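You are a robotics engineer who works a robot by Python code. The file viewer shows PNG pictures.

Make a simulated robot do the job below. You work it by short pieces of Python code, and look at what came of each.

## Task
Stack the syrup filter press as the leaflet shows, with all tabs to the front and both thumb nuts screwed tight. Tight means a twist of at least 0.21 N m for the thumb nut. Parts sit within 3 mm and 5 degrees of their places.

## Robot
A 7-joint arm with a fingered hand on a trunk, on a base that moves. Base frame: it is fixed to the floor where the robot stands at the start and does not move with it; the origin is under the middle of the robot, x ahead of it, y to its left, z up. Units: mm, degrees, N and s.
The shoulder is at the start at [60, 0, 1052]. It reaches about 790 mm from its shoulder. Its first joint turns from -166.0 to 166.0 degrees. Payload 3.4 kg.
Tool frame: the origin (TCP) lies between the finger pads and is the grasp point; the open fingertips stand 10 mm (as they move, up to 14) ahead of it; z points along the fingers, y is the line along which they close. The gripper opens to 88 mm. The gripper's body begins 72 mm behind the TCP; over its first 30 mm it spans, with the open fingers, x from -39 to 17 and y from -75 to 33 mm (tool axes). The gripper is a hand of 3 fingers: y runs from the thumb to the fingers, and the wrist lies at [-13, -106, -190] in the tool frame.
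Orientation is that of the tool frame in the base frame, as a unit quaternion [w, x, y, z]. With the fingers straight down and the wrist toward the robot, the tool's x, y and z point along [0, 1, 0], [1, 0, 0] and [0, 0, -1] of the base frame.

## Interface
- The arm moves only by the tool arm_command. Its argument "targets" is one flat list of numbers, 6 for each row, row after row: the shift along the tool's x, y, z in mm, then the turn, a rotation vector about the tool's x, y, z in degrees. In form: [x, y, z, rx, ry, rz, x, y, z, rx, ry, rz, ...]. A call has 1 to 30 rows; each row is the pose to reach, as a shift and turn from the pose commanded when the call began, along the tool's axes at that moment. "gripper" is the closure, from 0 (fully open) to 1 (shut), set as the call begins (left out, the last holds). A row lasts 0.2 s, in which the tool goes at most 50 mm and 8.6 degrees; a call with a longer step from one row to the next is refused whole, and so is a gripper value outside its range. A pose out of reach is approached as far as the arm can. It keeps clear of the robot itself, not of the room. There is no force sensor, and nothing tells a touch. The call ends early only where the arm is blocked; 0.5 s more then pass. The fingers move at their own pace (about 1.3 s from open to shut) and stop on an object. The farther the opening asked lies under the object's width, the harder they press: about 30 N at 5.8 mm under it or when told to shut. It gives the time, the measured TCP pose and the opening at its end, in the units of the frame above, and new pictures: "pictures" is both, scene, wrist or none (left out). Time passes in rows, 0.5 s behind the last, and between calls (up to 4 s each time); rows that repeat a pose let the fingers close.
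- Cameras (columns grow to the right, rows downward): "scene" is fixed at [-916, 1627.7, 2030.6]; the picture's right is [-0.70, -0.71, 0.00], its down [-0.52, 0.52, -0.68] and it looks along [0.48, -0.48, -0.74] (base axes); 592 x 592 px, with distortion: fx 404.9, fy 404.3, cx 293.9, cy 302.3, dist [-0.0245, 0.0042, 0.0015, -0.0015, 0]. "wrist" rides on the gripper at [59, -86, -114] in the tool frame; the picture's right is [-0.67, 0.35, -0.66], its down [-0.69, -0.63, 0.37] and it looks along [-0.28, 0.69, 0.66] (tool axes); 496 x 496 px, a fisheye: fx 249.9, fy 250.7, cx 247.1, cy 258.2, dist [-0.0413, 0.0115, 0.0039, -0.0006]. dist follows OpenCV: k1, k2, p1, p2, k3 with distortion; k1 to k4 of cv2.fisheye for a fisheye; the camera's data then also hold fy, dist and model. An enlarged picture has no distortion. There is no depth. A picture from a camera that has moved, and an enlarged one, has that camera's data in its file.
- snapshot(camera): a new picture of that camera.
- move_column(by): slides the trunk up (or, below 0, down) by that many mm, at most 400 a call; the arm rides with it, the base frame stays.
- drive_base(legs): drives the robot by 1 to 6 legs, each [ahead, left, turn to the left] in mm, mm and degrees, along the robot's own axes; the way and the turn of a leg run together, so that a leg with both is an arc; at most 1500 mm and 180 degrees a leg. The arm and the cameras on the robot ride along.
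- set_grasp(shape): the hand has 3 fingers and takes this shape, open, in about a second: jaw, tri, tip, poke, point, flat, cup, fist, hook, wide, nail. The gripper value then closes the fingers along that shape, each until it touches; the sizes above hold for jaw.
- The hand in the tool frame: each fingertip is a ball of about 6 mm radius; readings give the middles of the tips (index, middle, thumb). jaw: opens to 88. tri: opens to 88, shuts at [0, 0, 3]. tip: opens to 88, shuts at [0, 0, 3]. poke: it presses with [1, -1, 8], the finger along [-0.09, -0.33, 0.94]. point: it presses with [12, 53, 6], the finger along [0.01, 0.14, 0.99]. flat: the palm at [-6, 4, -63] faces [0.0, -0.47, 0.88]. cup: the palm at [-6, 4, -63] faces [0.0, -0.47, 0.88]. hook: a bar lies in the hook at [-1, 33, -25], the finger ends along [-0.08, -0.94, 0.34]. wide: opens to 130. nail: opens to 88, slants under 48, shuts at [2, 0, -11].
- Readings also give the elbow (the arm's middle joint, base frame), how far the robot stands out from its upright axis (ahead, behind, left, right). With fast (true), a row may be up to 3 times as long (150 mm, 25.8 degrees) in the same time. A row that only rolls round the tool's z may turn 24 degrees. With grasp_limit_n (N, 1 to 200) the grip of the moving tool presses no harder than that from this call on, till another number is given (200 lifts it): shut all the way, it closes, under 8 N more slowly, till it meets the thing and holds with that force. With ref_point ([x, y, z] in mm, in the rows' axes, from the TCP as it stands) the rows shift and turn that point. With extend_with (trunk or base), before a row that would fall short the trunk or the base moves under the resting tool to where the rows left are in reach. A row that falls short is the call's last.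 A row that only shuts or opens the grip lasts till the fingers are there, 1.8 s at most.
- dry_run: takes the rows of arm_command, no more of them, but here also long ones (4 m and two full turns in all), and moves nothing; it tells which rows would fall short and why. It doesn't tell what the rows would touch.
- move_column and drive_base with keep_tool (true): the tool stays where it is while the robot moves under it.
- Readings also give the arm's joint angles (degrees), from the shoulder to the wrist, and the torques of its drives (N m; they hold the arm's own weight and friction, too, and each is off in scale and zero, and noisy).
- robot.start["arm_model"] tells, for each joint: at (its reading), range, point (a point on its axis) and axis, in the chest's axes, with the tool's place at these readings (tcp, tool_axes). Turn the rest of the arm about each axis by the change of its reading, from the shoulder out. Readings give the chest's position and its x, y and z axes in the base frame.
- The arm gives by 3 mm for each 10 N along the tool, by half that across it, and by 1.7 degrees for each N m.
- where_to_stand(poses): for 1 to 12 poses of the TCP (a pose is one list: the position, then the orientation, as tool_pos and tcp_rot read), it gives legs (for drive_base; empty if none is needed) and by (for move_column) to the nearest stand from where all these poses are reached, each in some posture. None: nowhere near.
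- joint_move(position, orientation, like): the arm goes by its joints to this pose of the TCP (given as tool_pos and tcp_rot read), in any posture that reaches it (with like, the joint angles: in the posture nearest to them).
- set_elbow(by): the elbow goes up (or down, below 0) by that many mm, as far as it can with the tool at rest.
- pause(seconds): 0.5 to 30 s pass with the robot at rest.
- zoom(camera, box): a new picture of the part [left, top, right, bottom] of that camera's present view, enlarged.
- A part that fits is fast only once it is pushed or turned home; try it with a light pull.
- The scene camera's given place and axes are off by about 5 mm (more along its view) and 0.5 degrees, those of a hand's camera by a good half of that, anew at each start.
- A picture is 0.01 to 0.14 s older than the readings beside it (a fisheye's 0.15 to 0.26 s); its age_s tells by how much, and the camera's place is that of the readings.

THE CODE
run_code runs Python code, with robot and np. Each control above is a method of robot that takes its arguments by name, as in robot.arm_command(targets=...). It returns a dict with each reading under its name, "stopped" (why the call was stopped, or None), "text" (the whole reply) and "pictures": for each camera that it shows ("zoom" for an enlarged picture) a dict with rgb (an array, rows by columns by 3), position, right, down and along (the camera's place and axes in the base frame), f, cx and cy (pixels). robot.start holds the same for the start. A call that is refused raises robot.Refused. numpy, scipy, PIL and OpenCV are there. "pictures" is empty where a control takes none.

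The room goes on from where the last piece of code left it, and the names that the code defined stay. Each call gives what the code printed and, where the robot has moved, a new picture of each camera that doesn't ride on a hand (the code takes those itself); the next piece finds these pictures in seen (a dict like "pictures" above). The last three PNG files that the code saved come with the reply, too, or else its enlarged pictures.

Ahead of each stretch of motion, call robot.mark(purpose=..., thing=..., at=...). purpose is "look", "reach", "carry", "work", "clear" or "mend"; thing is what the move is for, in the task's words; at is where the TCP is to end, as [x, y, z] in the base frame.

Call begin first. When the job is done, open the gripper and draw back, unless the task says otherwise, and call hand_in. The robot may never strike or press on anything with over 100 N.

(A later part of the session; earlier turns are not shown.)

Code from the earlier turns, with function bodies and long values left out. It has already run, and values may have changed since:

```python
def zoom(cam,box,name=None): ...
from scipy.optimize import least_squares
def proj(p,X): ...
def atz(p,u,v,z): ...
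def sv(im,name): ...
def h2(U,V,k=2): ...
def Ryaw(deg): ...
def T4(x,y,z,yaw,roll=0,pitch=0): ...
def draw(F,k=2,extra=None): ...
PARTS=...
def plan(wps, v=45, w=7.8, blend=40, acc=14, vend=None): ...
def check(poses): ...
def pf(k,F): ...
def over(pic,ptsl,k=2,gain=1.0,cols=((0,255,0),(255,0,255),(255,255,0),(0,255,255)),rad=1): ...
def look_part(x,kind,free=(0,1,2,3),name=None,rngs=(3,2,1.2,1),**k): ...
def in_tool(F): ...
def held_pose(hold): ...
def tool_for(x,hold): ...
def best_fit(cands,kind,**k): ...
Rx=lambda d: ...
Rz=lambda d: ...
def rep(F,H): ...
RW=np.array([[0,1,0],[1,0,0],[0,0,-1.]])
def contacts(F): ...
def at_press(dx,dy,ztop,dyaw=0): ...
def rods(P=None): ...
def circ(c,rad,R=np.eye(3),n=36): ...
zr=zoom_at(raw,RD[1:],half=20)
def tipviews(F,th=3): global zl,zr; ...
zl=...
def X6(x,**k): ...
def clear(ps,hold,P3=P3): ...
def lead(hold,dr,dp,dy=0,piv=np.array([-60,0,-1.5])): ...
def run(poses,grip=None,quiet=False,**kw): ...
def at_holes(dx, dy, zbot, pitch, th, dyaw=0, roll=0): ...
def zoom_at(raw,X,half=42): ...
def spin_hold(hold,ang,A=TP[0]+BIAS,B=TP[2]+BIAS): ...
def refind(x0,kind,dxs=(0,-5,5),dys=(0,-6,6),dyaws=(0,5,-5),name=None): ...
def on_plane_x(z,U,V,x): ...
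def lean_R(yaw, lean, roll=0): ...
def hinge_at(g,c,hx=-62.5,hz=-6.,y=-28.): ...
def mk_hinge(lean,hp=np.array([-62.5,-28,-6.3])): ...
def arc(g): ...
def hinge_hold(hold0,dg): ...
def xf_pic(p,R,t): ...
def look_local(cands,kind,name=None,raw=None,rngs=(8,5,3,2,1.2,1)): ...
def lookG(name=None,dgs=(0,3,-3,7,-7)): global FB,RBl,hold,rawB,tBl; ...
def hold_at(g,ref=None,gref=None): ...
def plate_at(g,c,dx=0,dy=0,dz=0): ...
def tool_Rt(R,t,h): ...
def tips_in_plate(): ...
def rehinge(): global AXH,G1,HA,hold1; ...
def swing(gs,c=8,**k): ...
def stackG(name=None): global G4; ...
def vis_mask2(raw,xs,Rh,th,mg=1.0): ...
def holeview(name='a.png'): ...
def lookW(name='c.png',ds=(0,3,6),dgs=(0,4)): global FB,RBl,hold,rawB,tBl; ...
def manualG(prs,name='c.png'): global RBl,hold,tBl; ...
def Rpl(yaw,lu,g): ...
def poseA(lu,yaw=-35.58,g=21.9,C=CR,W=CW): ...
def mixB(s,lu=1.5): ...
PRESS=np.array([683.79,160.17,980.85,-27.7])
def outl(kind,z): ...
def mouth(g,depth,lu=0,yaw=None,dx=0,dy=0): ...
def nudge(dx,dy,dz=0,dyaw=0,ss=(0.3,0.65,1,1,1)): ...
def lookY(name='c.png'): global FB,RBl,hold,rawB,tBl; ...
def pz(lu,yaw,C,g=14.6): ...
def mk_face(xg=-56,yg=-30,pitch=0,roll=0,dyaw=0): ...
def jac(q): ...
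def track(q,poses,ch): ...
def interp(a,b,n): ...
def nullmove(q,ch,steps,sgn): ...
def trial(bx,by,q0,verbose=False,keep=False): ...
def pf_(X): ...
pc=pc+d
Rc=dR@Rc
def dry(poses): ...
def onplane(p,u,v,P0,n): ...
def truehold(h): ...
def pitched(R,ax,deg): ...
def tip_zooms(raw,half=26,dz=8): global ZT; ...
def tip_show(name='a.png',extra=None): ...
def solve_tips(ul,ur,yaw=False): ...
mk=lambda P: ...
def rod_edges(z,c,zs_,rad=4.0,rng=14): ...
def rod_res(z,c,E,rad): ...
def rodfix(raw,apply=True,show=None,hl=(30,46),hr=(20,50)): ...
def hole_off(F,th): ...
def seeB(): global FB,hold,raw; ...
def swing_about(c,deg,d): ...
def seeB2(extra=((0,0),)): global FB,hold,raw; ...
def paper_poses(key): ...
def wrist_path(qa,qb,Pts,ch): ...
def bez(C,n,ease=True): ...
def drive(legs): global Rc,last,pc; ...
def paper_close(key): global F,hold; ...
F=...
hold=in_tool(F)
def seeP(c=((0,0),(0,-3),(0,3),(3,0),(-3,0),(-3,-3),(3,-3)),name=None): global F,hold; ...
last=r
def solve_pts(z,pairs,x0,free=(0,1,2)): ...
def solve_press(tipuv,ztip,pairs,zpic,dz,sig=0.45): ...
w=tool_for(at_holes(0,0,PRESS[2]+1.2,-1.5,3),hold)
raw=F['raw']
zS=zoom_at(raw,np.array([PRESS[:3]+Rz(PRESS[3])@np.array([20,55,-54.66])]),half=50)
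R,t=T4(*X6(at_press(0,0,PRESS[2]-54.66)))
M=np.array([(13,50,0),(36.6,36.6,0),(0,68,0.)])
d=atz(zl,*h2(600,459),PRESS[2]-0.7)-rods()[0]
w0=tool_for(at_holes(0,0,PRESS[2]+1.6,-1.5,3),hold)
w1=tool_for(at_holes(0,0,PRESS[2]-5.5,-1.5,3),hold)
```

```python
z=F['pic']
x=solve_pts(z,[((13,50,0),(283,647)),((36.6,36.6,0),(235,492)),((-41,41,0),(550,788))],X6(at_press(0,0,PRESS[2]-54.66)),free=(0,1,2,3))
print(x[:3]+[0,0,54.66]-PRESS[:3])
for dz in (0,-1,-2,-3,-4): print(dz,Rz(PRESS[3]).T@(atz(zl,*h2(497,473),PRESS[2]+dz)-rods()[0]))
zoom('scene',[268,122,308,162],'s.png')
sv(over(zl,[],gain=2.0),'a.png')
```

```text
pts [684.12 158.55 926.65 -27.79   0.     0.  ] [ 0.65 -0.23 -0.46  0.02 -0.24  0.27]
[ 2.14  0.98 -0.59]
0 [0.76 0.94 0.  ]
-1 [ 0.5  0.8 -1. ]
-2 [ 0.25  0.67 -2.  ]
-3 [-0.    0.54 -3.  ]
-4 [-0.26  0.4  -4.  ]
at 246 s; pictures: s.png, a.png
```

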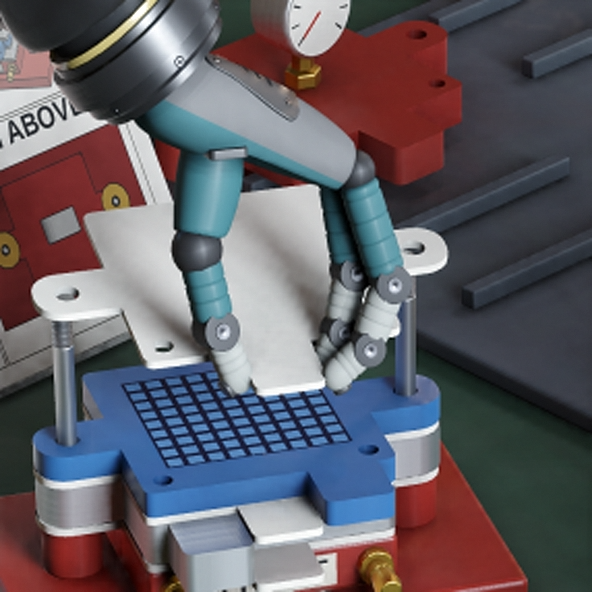

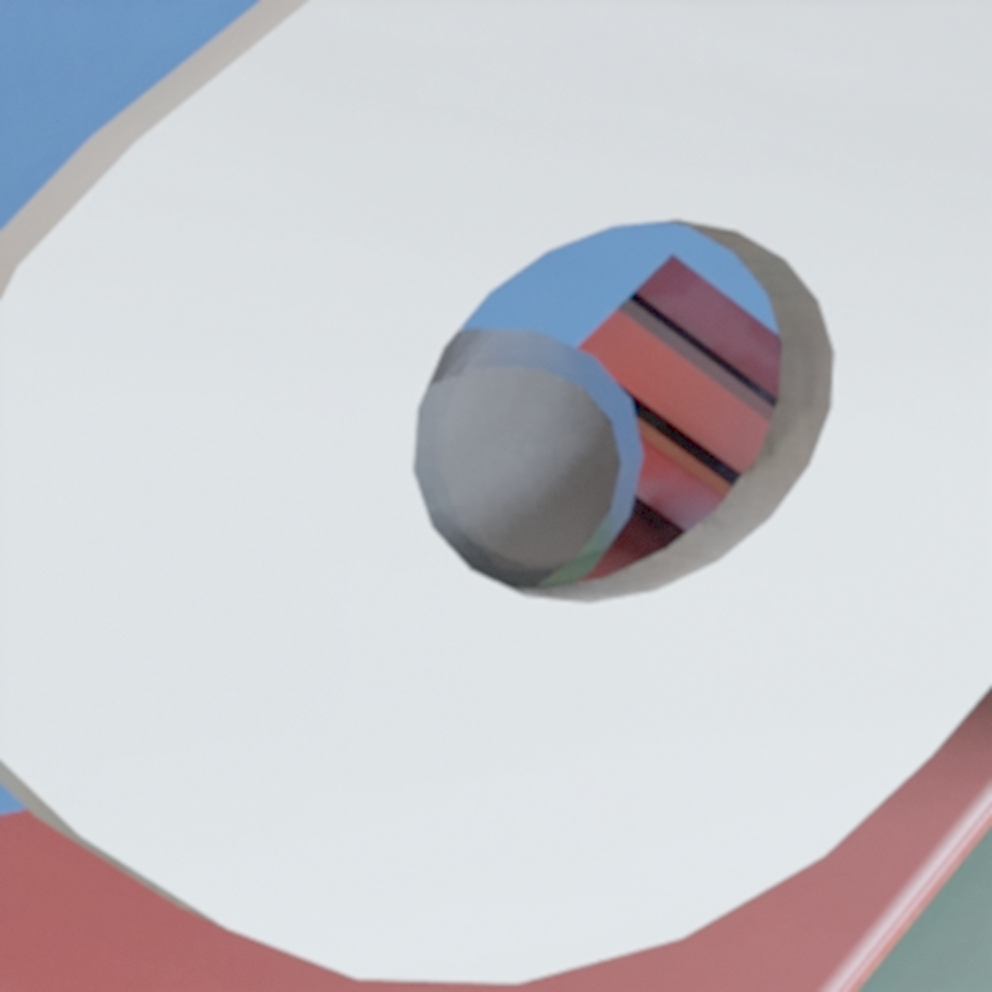

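```python
PRESS[:3]=[682.9,158.05,981.0]
def hole_view():
    global zS
    tipviews(F)
    sv(np.hstack([over(zl,[proj(zl,circ(rods()[0],2.9))],gain=1.6),over(zr,[proj(zr,circ(rods()[1],2.9))],gain=1.6)]),'a.png')
    raw=F['raw']; zS=zoom_at(raw,np.array([PRESS[:3]+Rz(PRESS[3])@np.array([0,50,-ZS])]),half=55)
    R,t=T4(*X6(at_press(0,0,PRESS[2]-ZS))); M=np.array([(13,50,0),(36.6,36.6,0),(0,68,0.),(-41,41,0)])
    sv(over(zS,[proj(zS,(R@M.T).T+t)],rad=2),'b.png')
ZS=54.66
w=tool_for(at_holes(0,0,PRESS[2]+2.0,F['x'][5],3),hold); print(Rz(PRESS[3]).T@(w[0]-pc))
robot.mark(purpose='carry',thing='filter paper',at=[float(v) for v in w[0]])
run([((pc+w[0])/2+[0,0,0.8],w[1]),w,w,w]); seeP(); hole_view()
```

```text
[1.01 1.42 2.01]
t 246.7 pos [628.9, 188.9, 980.4] yaw -118.13 z-axis [-0.2028, 0.1464, -0.9682] grip 20.1 stop None
   tips [[5.4, 15.1, 3.0], [-8.7, 16.8, 4.6], [1.1, -20.1, 3.6]] q [-57.8, 39.6, -34.7, 84.8, 9.2, 97.7, 134.0] tq [-0.21, -8.49, -1.38, -4.57, -0.23, 0.45, -0.01]
   meas-cmd [-0.01  2.38  0.19] [ 0.17 -0.13 -0.18] rows 4
paper [682.88 157.62 982.5  -28.19  -1.25  -3.14] n 101 rms 0.12 bias 0.25
   in tool [ 58.72   0.16 -17.44] rot vs wanted (roll,pitch,yaw) [-3.99 -2.54  0.07]
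   tips in part frame [[-57.0, -14.9, -4.2], [-70.9, -16.8, -1.6], [-61.3, 20.2, -1.6]]
   hole-rod in press axes [ 0.89 -0.47 -2.98]
   hole-rod in press axes [-0.2  -0.44 -0.01]
at 247 s; pictures: scene, a.png, b.png
```

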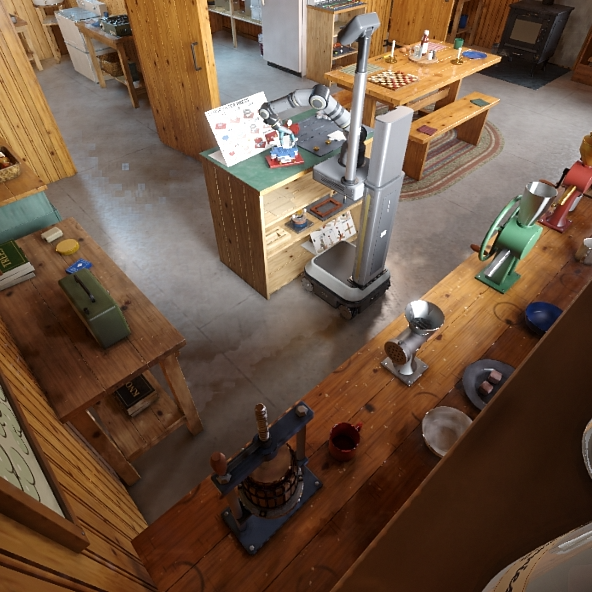

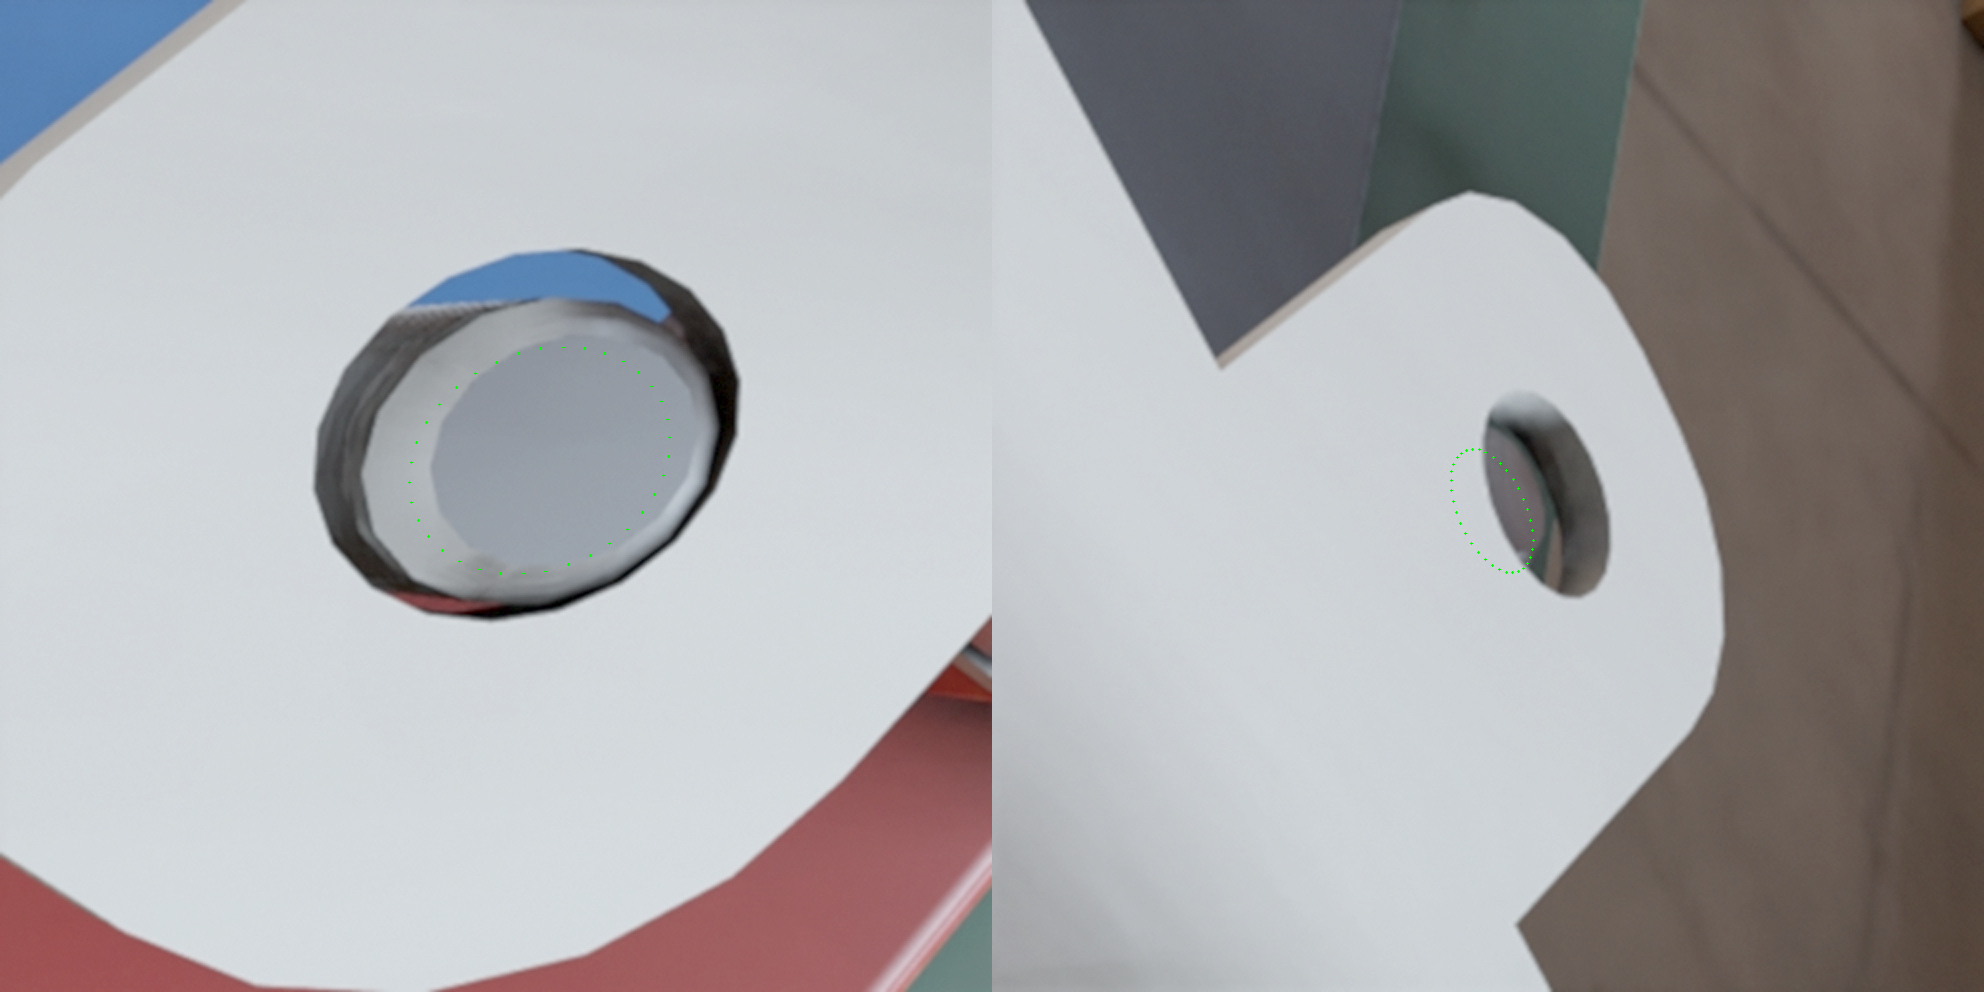

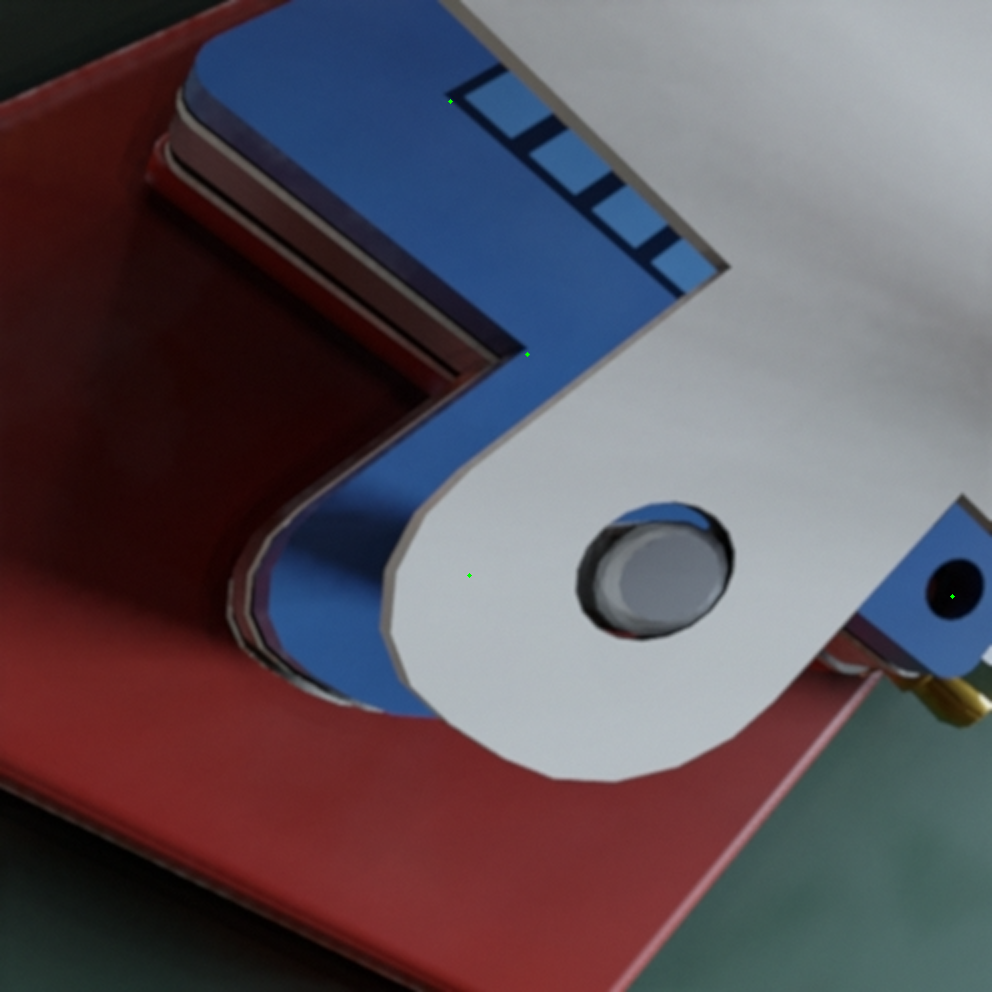

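```python
ZT=[zl,zr]; ur=(proj(zr,rods()[1:])[0]+0.5)*2-0.5; print(ur)
def solve_tips2(ul,ur,sz=0.8):
    U=np.array([h2(*ul),h2(*ur)])
    def f(v):
        RD=rods(v); return np.r_[np.concatenate([proj(ZT[i],RD[i:i+1])[0]-U[i] for i in (0,1)])/1.0,(v[2]-PRESS[2])/sz]
    s=least_squares(f,PRESS.copy()); print('press',s.x.round(2),'res',s.fun.round(2)); return s.x
PRESS[:]=solve_tips2((565,451),ur+[14,-18]); hole_off(F,3)
```

```text
[500.13 510.55]
press [682.93 157.72 981.96 -27.63] res [ 0.03 -0.04 -0.16  0.09  1.2 ]
   hole-rod in press axes [ 0.9  -0.19 -3.93]
   hole-rod in press axes [-0.59 -0.15 -0.97]
at 247 s; pictures: none, as the robot has not moved
```

```python
PRESS[2]=981.6
w0=tool_for(at_holes(0,0,PRESS[2]-2.5,-3,3,roll=-0.6),hold); w1=tool_for(at_holes(0,0,PRESS[2]-10,-3,3),hold)
robot.mark(purpose='carry',thing='filter paper',at=[float(v) for v in w1[0]])
run([w0]+[(w0[0]+(w1[0]-w0[0])*s,w1[1]) for s in (0.15,0.4,0.7,1,1)]); seeP(c=((0,0),(0,-3),(0,-6),(-3,-3),(3,-3),(0,2)),name='c.png'); hole_off(F,3)
```

```text
t 248.1 pos [627.6, 186.1, 973.3] yaw -117.21 z-axis [-0.198, 0.1613, -0.9668] grip 19.7 stop None
   tips [[5.4, 15.1, 3.0], [-8.7, 16.8, 4.6], [0.5, -19.5, 3.0]] q [-57.9, 39.0, -34.4, 86.7, 9.2, 95.2, 133.1] tq [-0.17, -8.26, -1.19, -4.01, -0.19, 0.48, -0.04]
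   meas-cmd [-0.94 -0.03  0.85] [ 0.08 -0.1   0.11] rows 6
paper [682.63 158.11 977.32 -27.54   1.17  -5.39] n 108 rms 0.10 bias 0.25
   in tool [ 57.76  -0.19 -19.99] rot vs wanted (roll,pitch,yaw) [-2.82 -4.92  0.29]
   tips in part frame [[-57.1, -15.1, -4.3], [-70.9, -16.9, -1.0], [-61.6, 19.4, -1.5]]
   hole-rod in press axes [-0.4   0.26 -5.89]
   hole-rod in press axes [ 0.07  0.29 -8.64]
at 248 s; pictures: scene, c.png
```

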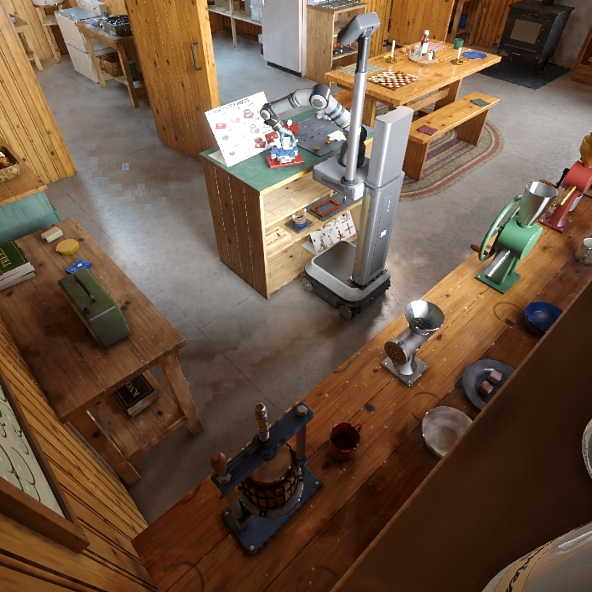

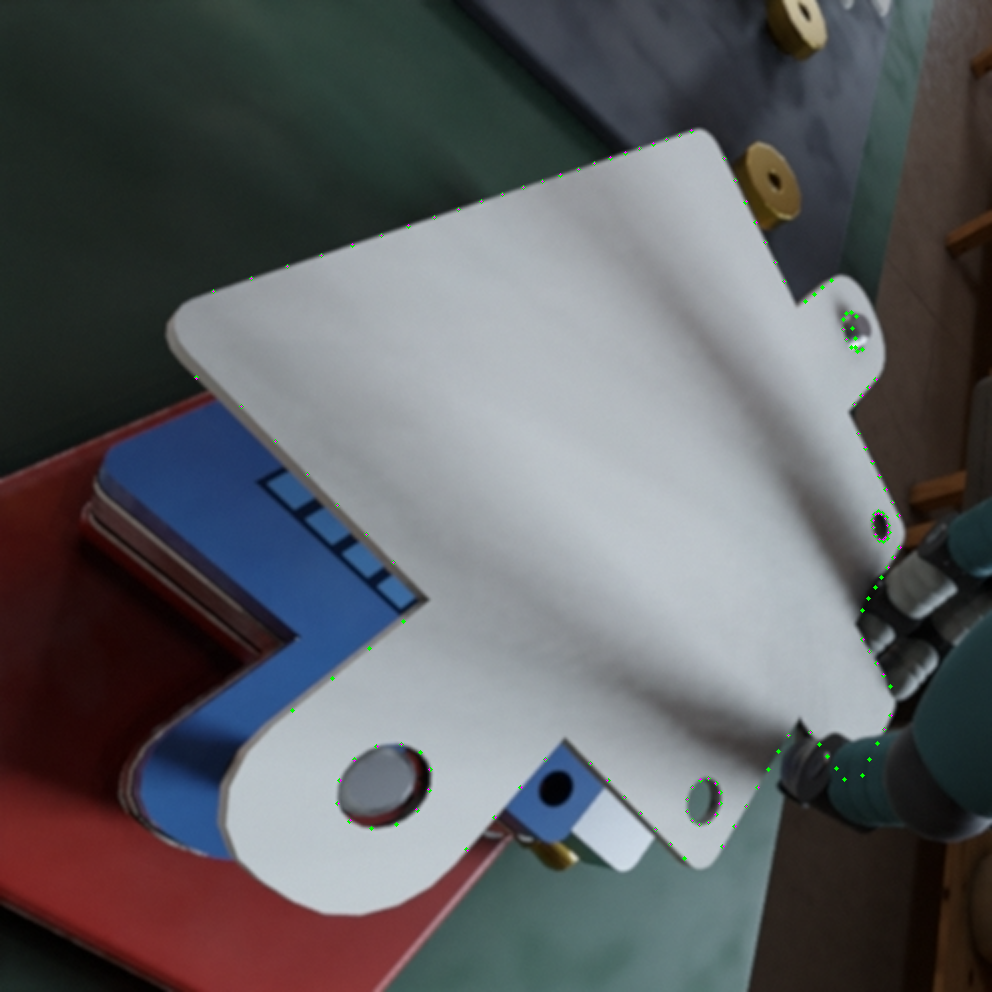

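```python
w=tool_for(at_holes(0.5,0.3,PRESS[2]-54.66+11.5,-2.5,3,roll=0.5),hold)
robot.mark(purpose='carry',thing='filter paper',at=[float(v) for v in w[0]])
ps=plan([(w[0],w[1],9)],acc=5); ps+=ps[-1:]; assert check(ps); run(ps)
seeP(c=((0,0),(0,-3),(0,-6),(-3,-3),(3,-3),(0,3)),name='c.png'); hole_off(F,3); zoom('scene',[268,122,308,162],'s.png');
```

```text
t 249.8 pos [628.9, 186.3, 940.1] yaw -117.65 z-axis [-0.2467, 0.1738, -0.9534] grip 17.1 stop None
   tips [[4.9, 10.1, 3.1], [-9.1, 14.7, 3.4], [0.5, -16.8, 1.9]] q [-55.1, 44.2, -32.5, 85.5, 11.8, 93.5, 131.0] tq [-0.03, -9.16, -1.57, -3.58, -0.33, 0.56, -0.02]
   meas-cmd [-0.29  0.32  0.46] [ 0.01 -0.01 -0.05] rows 6
paper [682.82 157.73 953.53 -28.07   3.6  -10.77] n 101 rms 0.14 bias 0.25
   in tool [ 53.69  -0.38 -31.39] rot vs wanted (roll,pitch,yaw) [  0.26 -13.19   0.49]
   tips in part frame [[-59.3, -10.6, -7.1], [-71.8, -15.1, -0.7], [-62.6, 16.3, -4.6]]
   hole-rod in press axes [  0.18   0.01 -26.82]
   hole-rod in press axes [  0.74   0.27 -35.2 ]
at 250 s; pictures: scene, c.png, s.png
```

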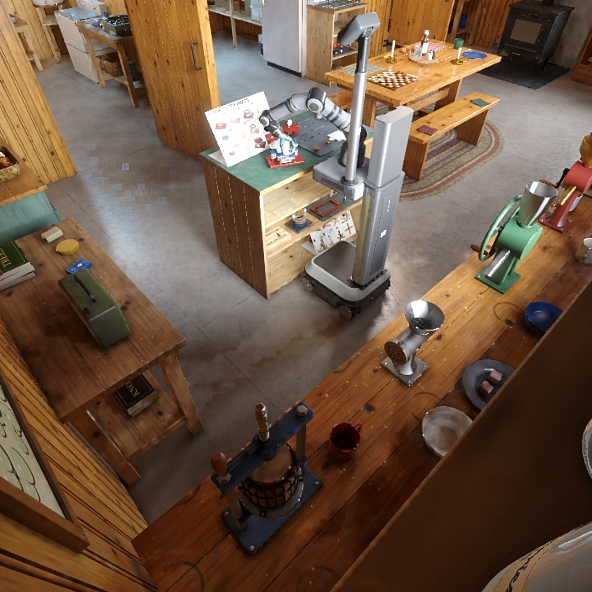

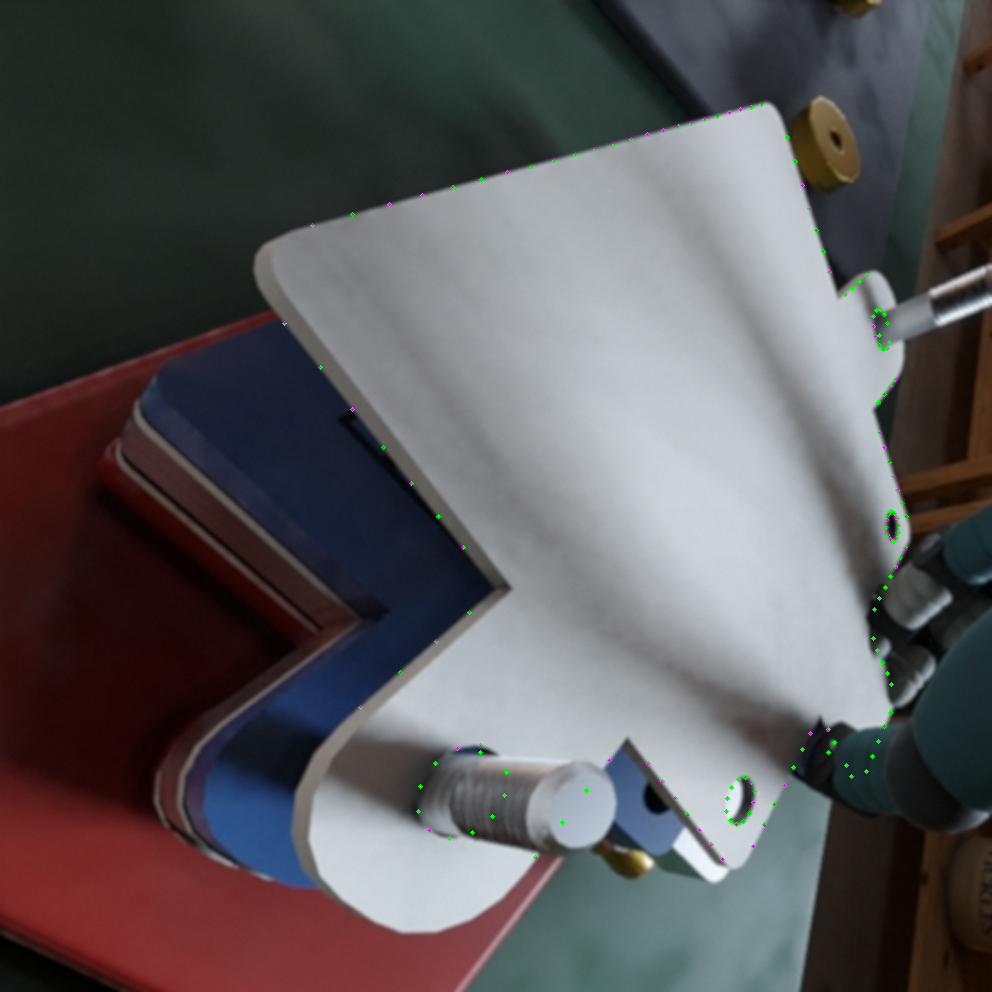

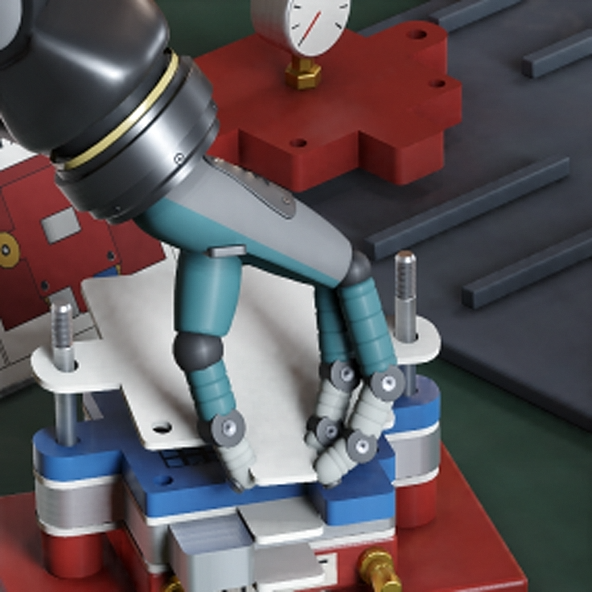

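```python
p=pc+Rz(PRESS[3])@np.array([-3,0,2.])
robot.mark(purpose='clear',thing='filter paper',at=[float(v) for v in p])
run([(pc,Rc),(pc,Rc),((pc+p)/2,Rc),(p,Rc),(p,Rc)],grip=1-36/88,grasp_limit_n=200)
F=refind(X6(at_press(0,0,PRESS[2]-51.66)),'paper',dxs=(0,),dys=(0,),dyaws=(0,),name='c.png'); zoom('scene',[268,122,308,162],'s.png');
```

```text
t 252.3 pos [625.5, 188.8, 940.0] yaw -117.53 z-axis [-0.2444, 0.1749, -0.9538] grip 36.4 stop None
   tips [[4.5, 24.0, 2.9], [-9.6, 23.5, 3.3], [0.1, -24.9, 1.6]] q [-55.6, 43.6, -32.4, 86.0, 11.8, 93.5, 131.5] tq [-0.67, -9.34, -1.34, -3.84, -0.23, 0.42, 0.02]
   meas-cmd [-1.03  1.43 -1.64] [ 0.1  -0.17  0.06] rows 5
paper [683.28 157.57 930.63 -27.9   -0.     0.13] n 110 rms 0.14 bias 0.25
at 252 s; pictures: scene, c.png, s.png
```

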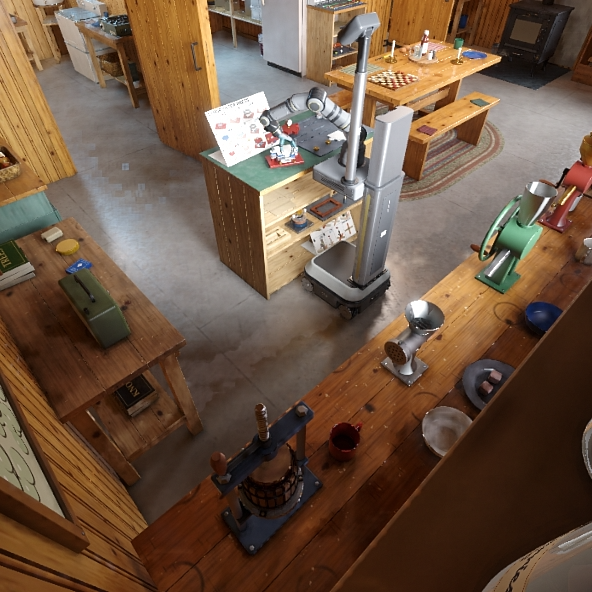

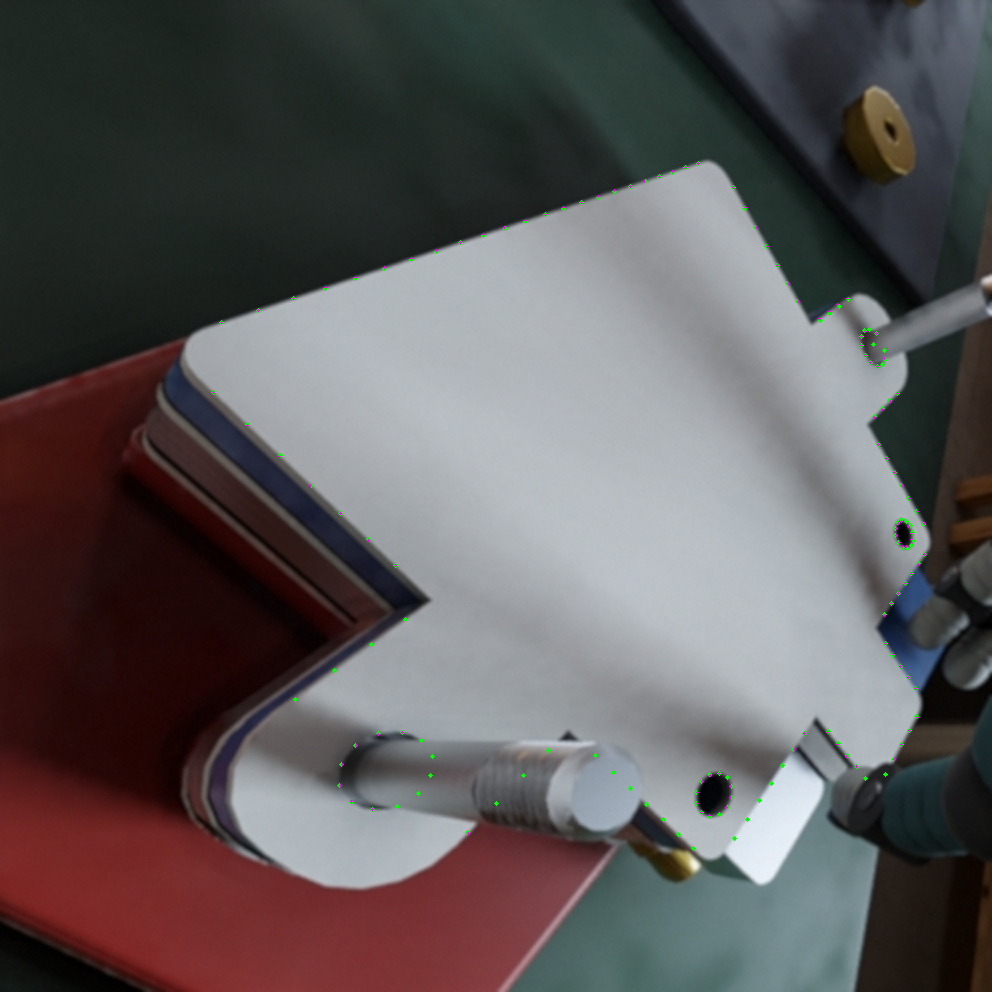

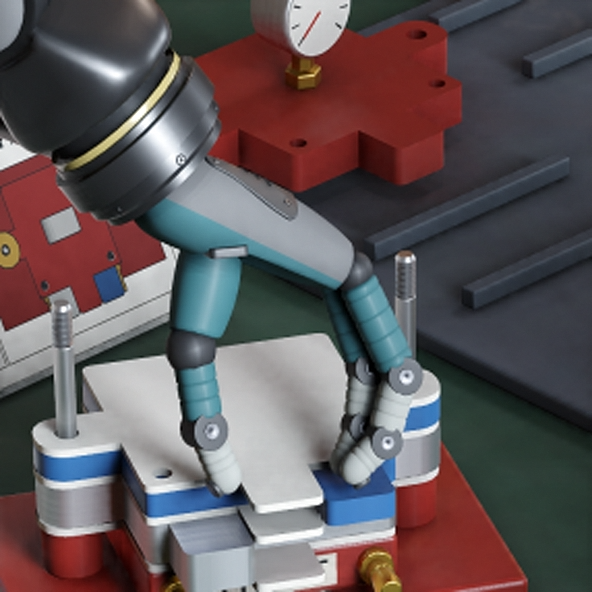

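```python
HF=(np.array([-2.5,41.3,-5.3]),RW)
xF=X6(PARTS['F2'][1]); gF=tool_for(xF,HF); print(gF[0])
DB=np.array([0,-146.,0]); ch=np.array(last['chest position']); q0=np.array(last['joint angles'])
endp=(gF[0]-DB+[-22,0,62],gF[1])
up1=pc+Rz(PRESS[3])@np.array([-10,0,0])+[0,0,72]
ps=plan([(up1,Rc,30),(np.array([720.,-40,1020]),Ryaw(-62)),endp],blend=[30,130]); print(len(ps),dry(ps))
o=track(q0,ps,ch)
for (p,R),(q,e) in list(zip(ps,o))[1::2]: print(p.round(0),q.round(0),round(e,1))
print('tips clear',clear(ps,(np.zeros(3),np.eye(3)),np.array([[x,y,z] for x in (-15,11) for y in (-32,0,32) for z in (9,-10)]+[[x,y,-30] for x in (-20,15) for y in (-40,52)])))
q=o[-1][0]; ch2=ch+DB
seq=interp((endp[0]+DB,endp[1]),gF,4)+interp(gF,(gF[0]+[-30,30,100],gF[1]),4)
seq+=interp(seq[-1],(np.array([720,0,1025.]),Ryaw(-19)),8); seq+=interp(seq[-1],(np.array([650,180,1010.]),Ryaw(-28)@Rx(-9)),6); seq+=interp(seq[-1],(np.array([650,180,945.]),Ryaw(-28)@Rx(-9)),2)
for (p,R),(q,e) in list(zip(seq,track(q,seq,ch2)))[3::2]: print(' ',p.round(0),q.round(0),round(e,1))
```

```text
[ 882.49 -447.56  887.4 ]
20 every row is in reach
[622. 190. 980.] [-57.  39. -34.  85.  10.  98. 132.] 0.0
[ 635.  153. 1015.] [-58.  32. -36.  90.   0.  96. 124.] 0.0
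[ 661.   93. 1016.] [-58.  25. -39.  99. -12.  83. 113.] 0.0
[ 688.   33. 1018.] [-56.  18. -42. 108. -24.  68. 103.] 0.0
[ 717.  -28. 1014.] [-51.  13. -45. 114. -33.  51.  91.] 0.0
[ 748.  -91. 1005.] [-37.  15. -45. 115. -30.  31.  68.] 0.0
[ 782. -155.  989.] [ -7.  21. -26. 108.  -9.  19.  27.] 0.0
[ 815. -218.  972.] [ 28.  31.   2.  92.   8.  20. -13.] 0.0
[ 847. -276.  956.] [ 43.  48.  16.  69.  11.  31. -37.] 0.0
[ 860. -302.  949.] [ 45.  58.  19.  53.  10.  40. -45.] 0.0
tips clear 21.072121945731496
  [ 882. -448.  887.] [ 41.  71.  18.  41.   9.  39. -45.] 0.0
  [ 867. -433.  937.] [ 43.  58.  18.  55.  10.  38. -43.] 0.0
  [ 852. -418.  987.] [ 45.  48.  19.  64.  10.  39. -41.] 0.0
  [ 819. -313.  997.] [ 37.  28.  16.  94.  10.  24. -28.] 0.0
  [ 786. -209. 1006.] [ 13.  13.   4. 112.  -3.  18.   2.] 0.0
  [ 753. -104. 1016.] [-18.   6.  -9. 120. -33.  24.  50.] 0.0
  [ 720.    0. 1025.] [-32.   6.  -4. 117. -45.  39.  79.] 0.0
  [ 697.   60. 1020.] [-40.  10.   1. 115. -51.  48.  96.] 0.0
  [ 673.  120. 1015.] [-48.  17.   5. 108. -54.  58. 108.] 0.0
  [ 650.  180. 1010.] [-55.  26.   7.  96. -54.  69. 116.] 0.0
  [650. 180. 945.] [-56.  34.   6.  99. -58.  63. 124.] 0.0
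at 252 s; pictures: scene
```

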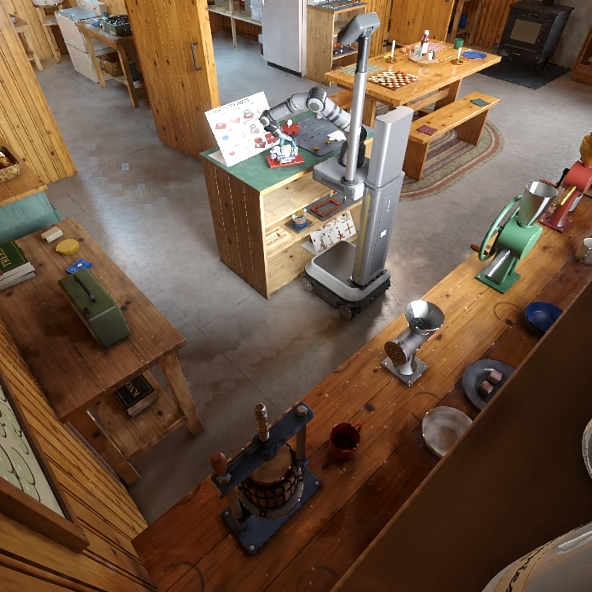

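```python
robot.mark(purpose='reach',thing='second frame',at=[float(v) for v in gF[0]])
run(ps,grip=1-34/88)
r=drive([[0,-146,0.2]])
F=refind(xF,'frame',dxs=(0,-3,3),dys=(0,-3,3),dyaws=(0,),name='b.png')
```

```text
t 257.1 pos [859.9, -301.9, 949.6] yaw -0.65 z-axis [-0.0042, 0.0014, -1.0] grip 34.7 stop None
   tips [[5.2, 23.4, 3.0], [-10.0, 22.6, 3.2], [-0.3, -24.0, 1.7]] q [45.6, 57.8, 19.6, 54.2, 8.7, 40.1, -43.9] tq [-0.89, -11.13, 1.34, -6.23, 0.04, -0.41, 0.03]
   meas-cmd [-0.59 -0.34  0.2 ] [ 0.08  0.24 -0.02] rows 20
None [260.8, -137.2, 0.5]
resync 16 [-1.43 -0.05  0.46  0.06  0.34 -0.1 ] rms 0.2679629270294961 tips [5.0, 22.9, 3.0, -10.0, 23.0, 3.0, 0.2, -24.1, 2.1]
frame [ 924.83 -451.56  891.29   -0.73    0.02    0.18] n 119 rms 0.11 bias 0.12
at 259 s; pictures: scene, b.png
```

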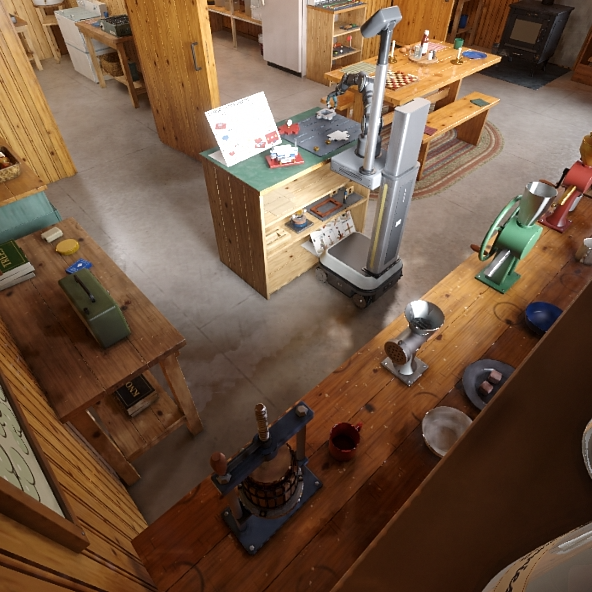

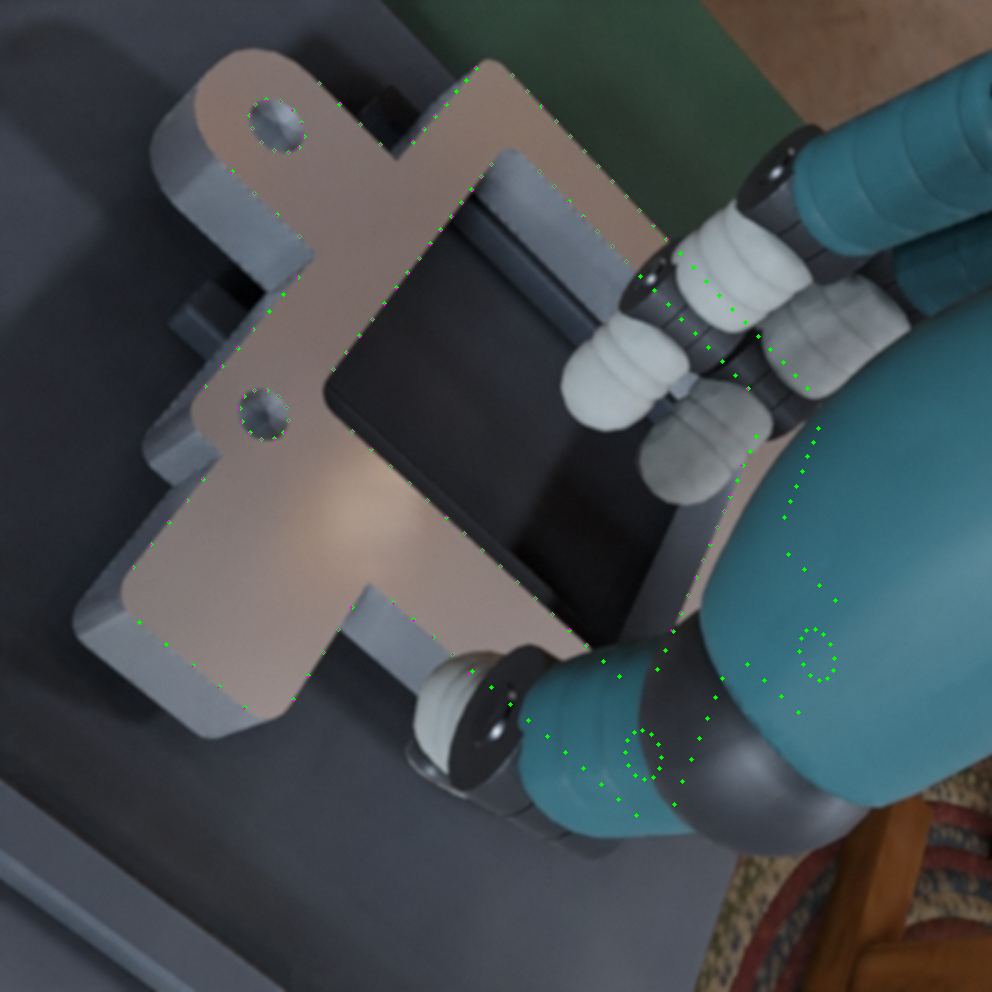

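```python
xF=X6(F['x'][:4]); xF[2]=891.8; gF=tool_for(xF,HF)
robot.mark(purpose='reach',thing='second frame',at=[float(v) for v in gF[0]])
ps=plan([(gF[0]+[0,0,24],gF[1],25),(gF[0]+[0,0,1.5],gF[1],9)],acc=7,blend=10); ps+=ps[-1:]*2; assert check(ps); run(ps)
F=look_part(xF,'frame',free=range(6),name='b.png',rngs=(6,4,2,1.2,1)); pf('F2',F); rep(F,HF); contacts(F); print(tool_for(X6(F['x'][:4]),HF)[0]-pc)
```

```text
t 260.4 pos [884.3, -448.5, 889.1] yaw -0.65 z-axis [-0.0071, 0.0015, -1.0] grip 34.7 stop None
   tips [[5.2, 23.4, 3.0], [-10.0, 22.6, 3.2], [-0.3, -24.0, 1.7]] q [41.7, 73.5, 18.2, 36.1, 7.8, 42.2, -44.3] tq [-0.26, -12.66, 1.25, -5.51, 0.06, -0.41, -0.03]
   meas-cmd [0.73 0.03 1.1 ] [0.08 0.4  0.08] rows 8
F2 [ 924.36 -450.2   890.98   -0.96   -0.28   -0.04] n 103 rms 0.13 bias 0.12
   in tool [-1.14 40.81 -2.98] rot vs wanted (roll,pitch,yaw) [-0.28 -0.04 -0.23]
   tips in part frame [[-17.4, 6.3, -5.9], [-18.2, -8.9, -6.2], [-64.8, 0.6, -4.6]]
[-0.46  1.53 -2.32]
at 260 s; pictures: scene, b.png
```

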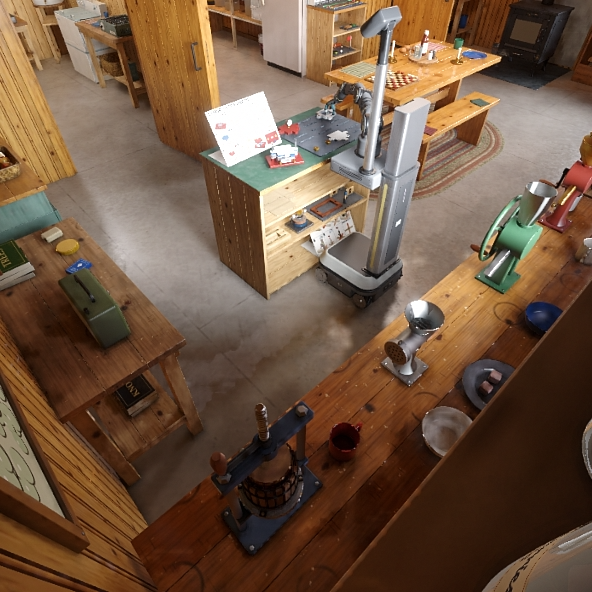

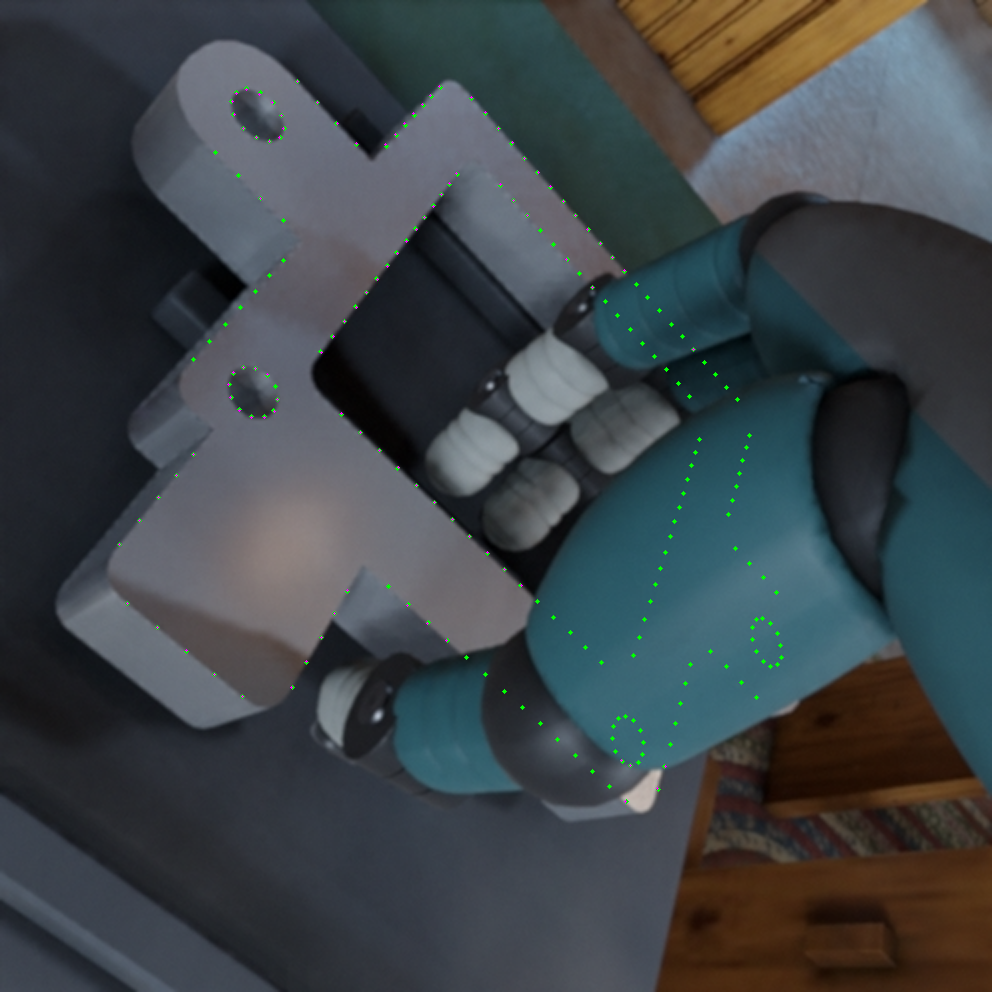

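```python
tg=tool_for(X6(F['x'][:4]),HF); tg=(tg[0]+[0,-0.4,0.2],Rc)
run([tg]*2,quiet=True)
r=run([tg]*4,grip=1.0,grasp_limit_n=25)
F=look_part(F['x'],'frame',free=range(6),rngs=(6,4,2,1.2,1)); pf('F2',F); rep(F,HF); contacts(F); hold=in_tool(F)
robot.mark(purpose='carry',thing='second frame',at=[650,180,950])
Rp=Rz(F['x'][3]); R1=pitched(Rc,Rp[:,1],-7)
ps=plan([(pc+np.array([-3,0,22.]),R1,6)],acc=4); r=run(ps+[ps[-1]])
def seeF(c=((0,0),(0,3),(0,6),(0,9),(0,12)),name=None):
    global F,hold
    F=best_fit([np.array(held_pose(lead(hold,dr,dp,piv=np.array([-41.5,2,-8])))) for dr,dp in c],'frame'); pf('frame',F); rep(F,HF); contacts(F); hold=in_tool(F)
    if name: sv(draw(F),name)
seeF(name='b.png')
```

```text
t 263.8 pos [884.3, -448.0, 886.4] yaw -0.81 z-axis [0.0014, 0.0014, -1.0] grip 14.0 stop None
   tips [[6.0, 11.4, 3.6], [-9.1, 14.0, 0.0], [0.5, -11.4, 1.0]] q [42.0, 73.0, 18.4, 37.6, 7.9, 41.0, -44.5] tq [-0.09, -12.83, 1.68, -5.62, 0.13, -0.22, -0.08]
   meas-cmd [ 1.2  -0.6   0.52] [ 0.08 -0.08 -0.08] rows 4
F2 [ 926.14 -448.12  891.74    2.2    -0.06    0.04] n 102 rms 0.13 bias 0.12
   in tool [-0.17 43.04 -5.86] rot vs wanted (roll,pitch,yaw) [-0.07  0.04  2.93]
   tips in part frame [[-31.3, 7.8, -9.5], [-29.5, -7.4, -5.9], [-54.3, 3.5, -6.9]]
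t 265.7 pos [879.4, -447.4, 906.5] yaw -0.92 z-axis [0.1229, 0.0061, -0.9924] grip 14.2 stop None
   tips [[6.4, 12.1, 4.3], [-7.7, 14.7, 1.3], [-1.1, -10.4, 1.2]] q [49.6, 65.2, 25.8, 53.9, 11.9, 29.9, -52.5] tq [-0.03, -13.52, 2.53, -6.74, 0.28, -0.64, 0.0]
   meas-cmd [-0.7   0.   -1.38] [ 0.1  -0.06 -0.16] rows 9
frame [ 924.54 -444.72  912.6     7.09   -0.46    1.92] n 113 rms 0.10 bias 0.12
   in tool [ 3.26 44.64  0.74] rot vs wanted (roll,pitch,yaw) [-0.47  8.89  7.85]
   tips in part frame [[-30.9, 7.6, -8.5], [-30.7, -6.8, -5.4], [-54.4, 3.2, -9.0]]
at 266 s; pictures: scene, b.png
```

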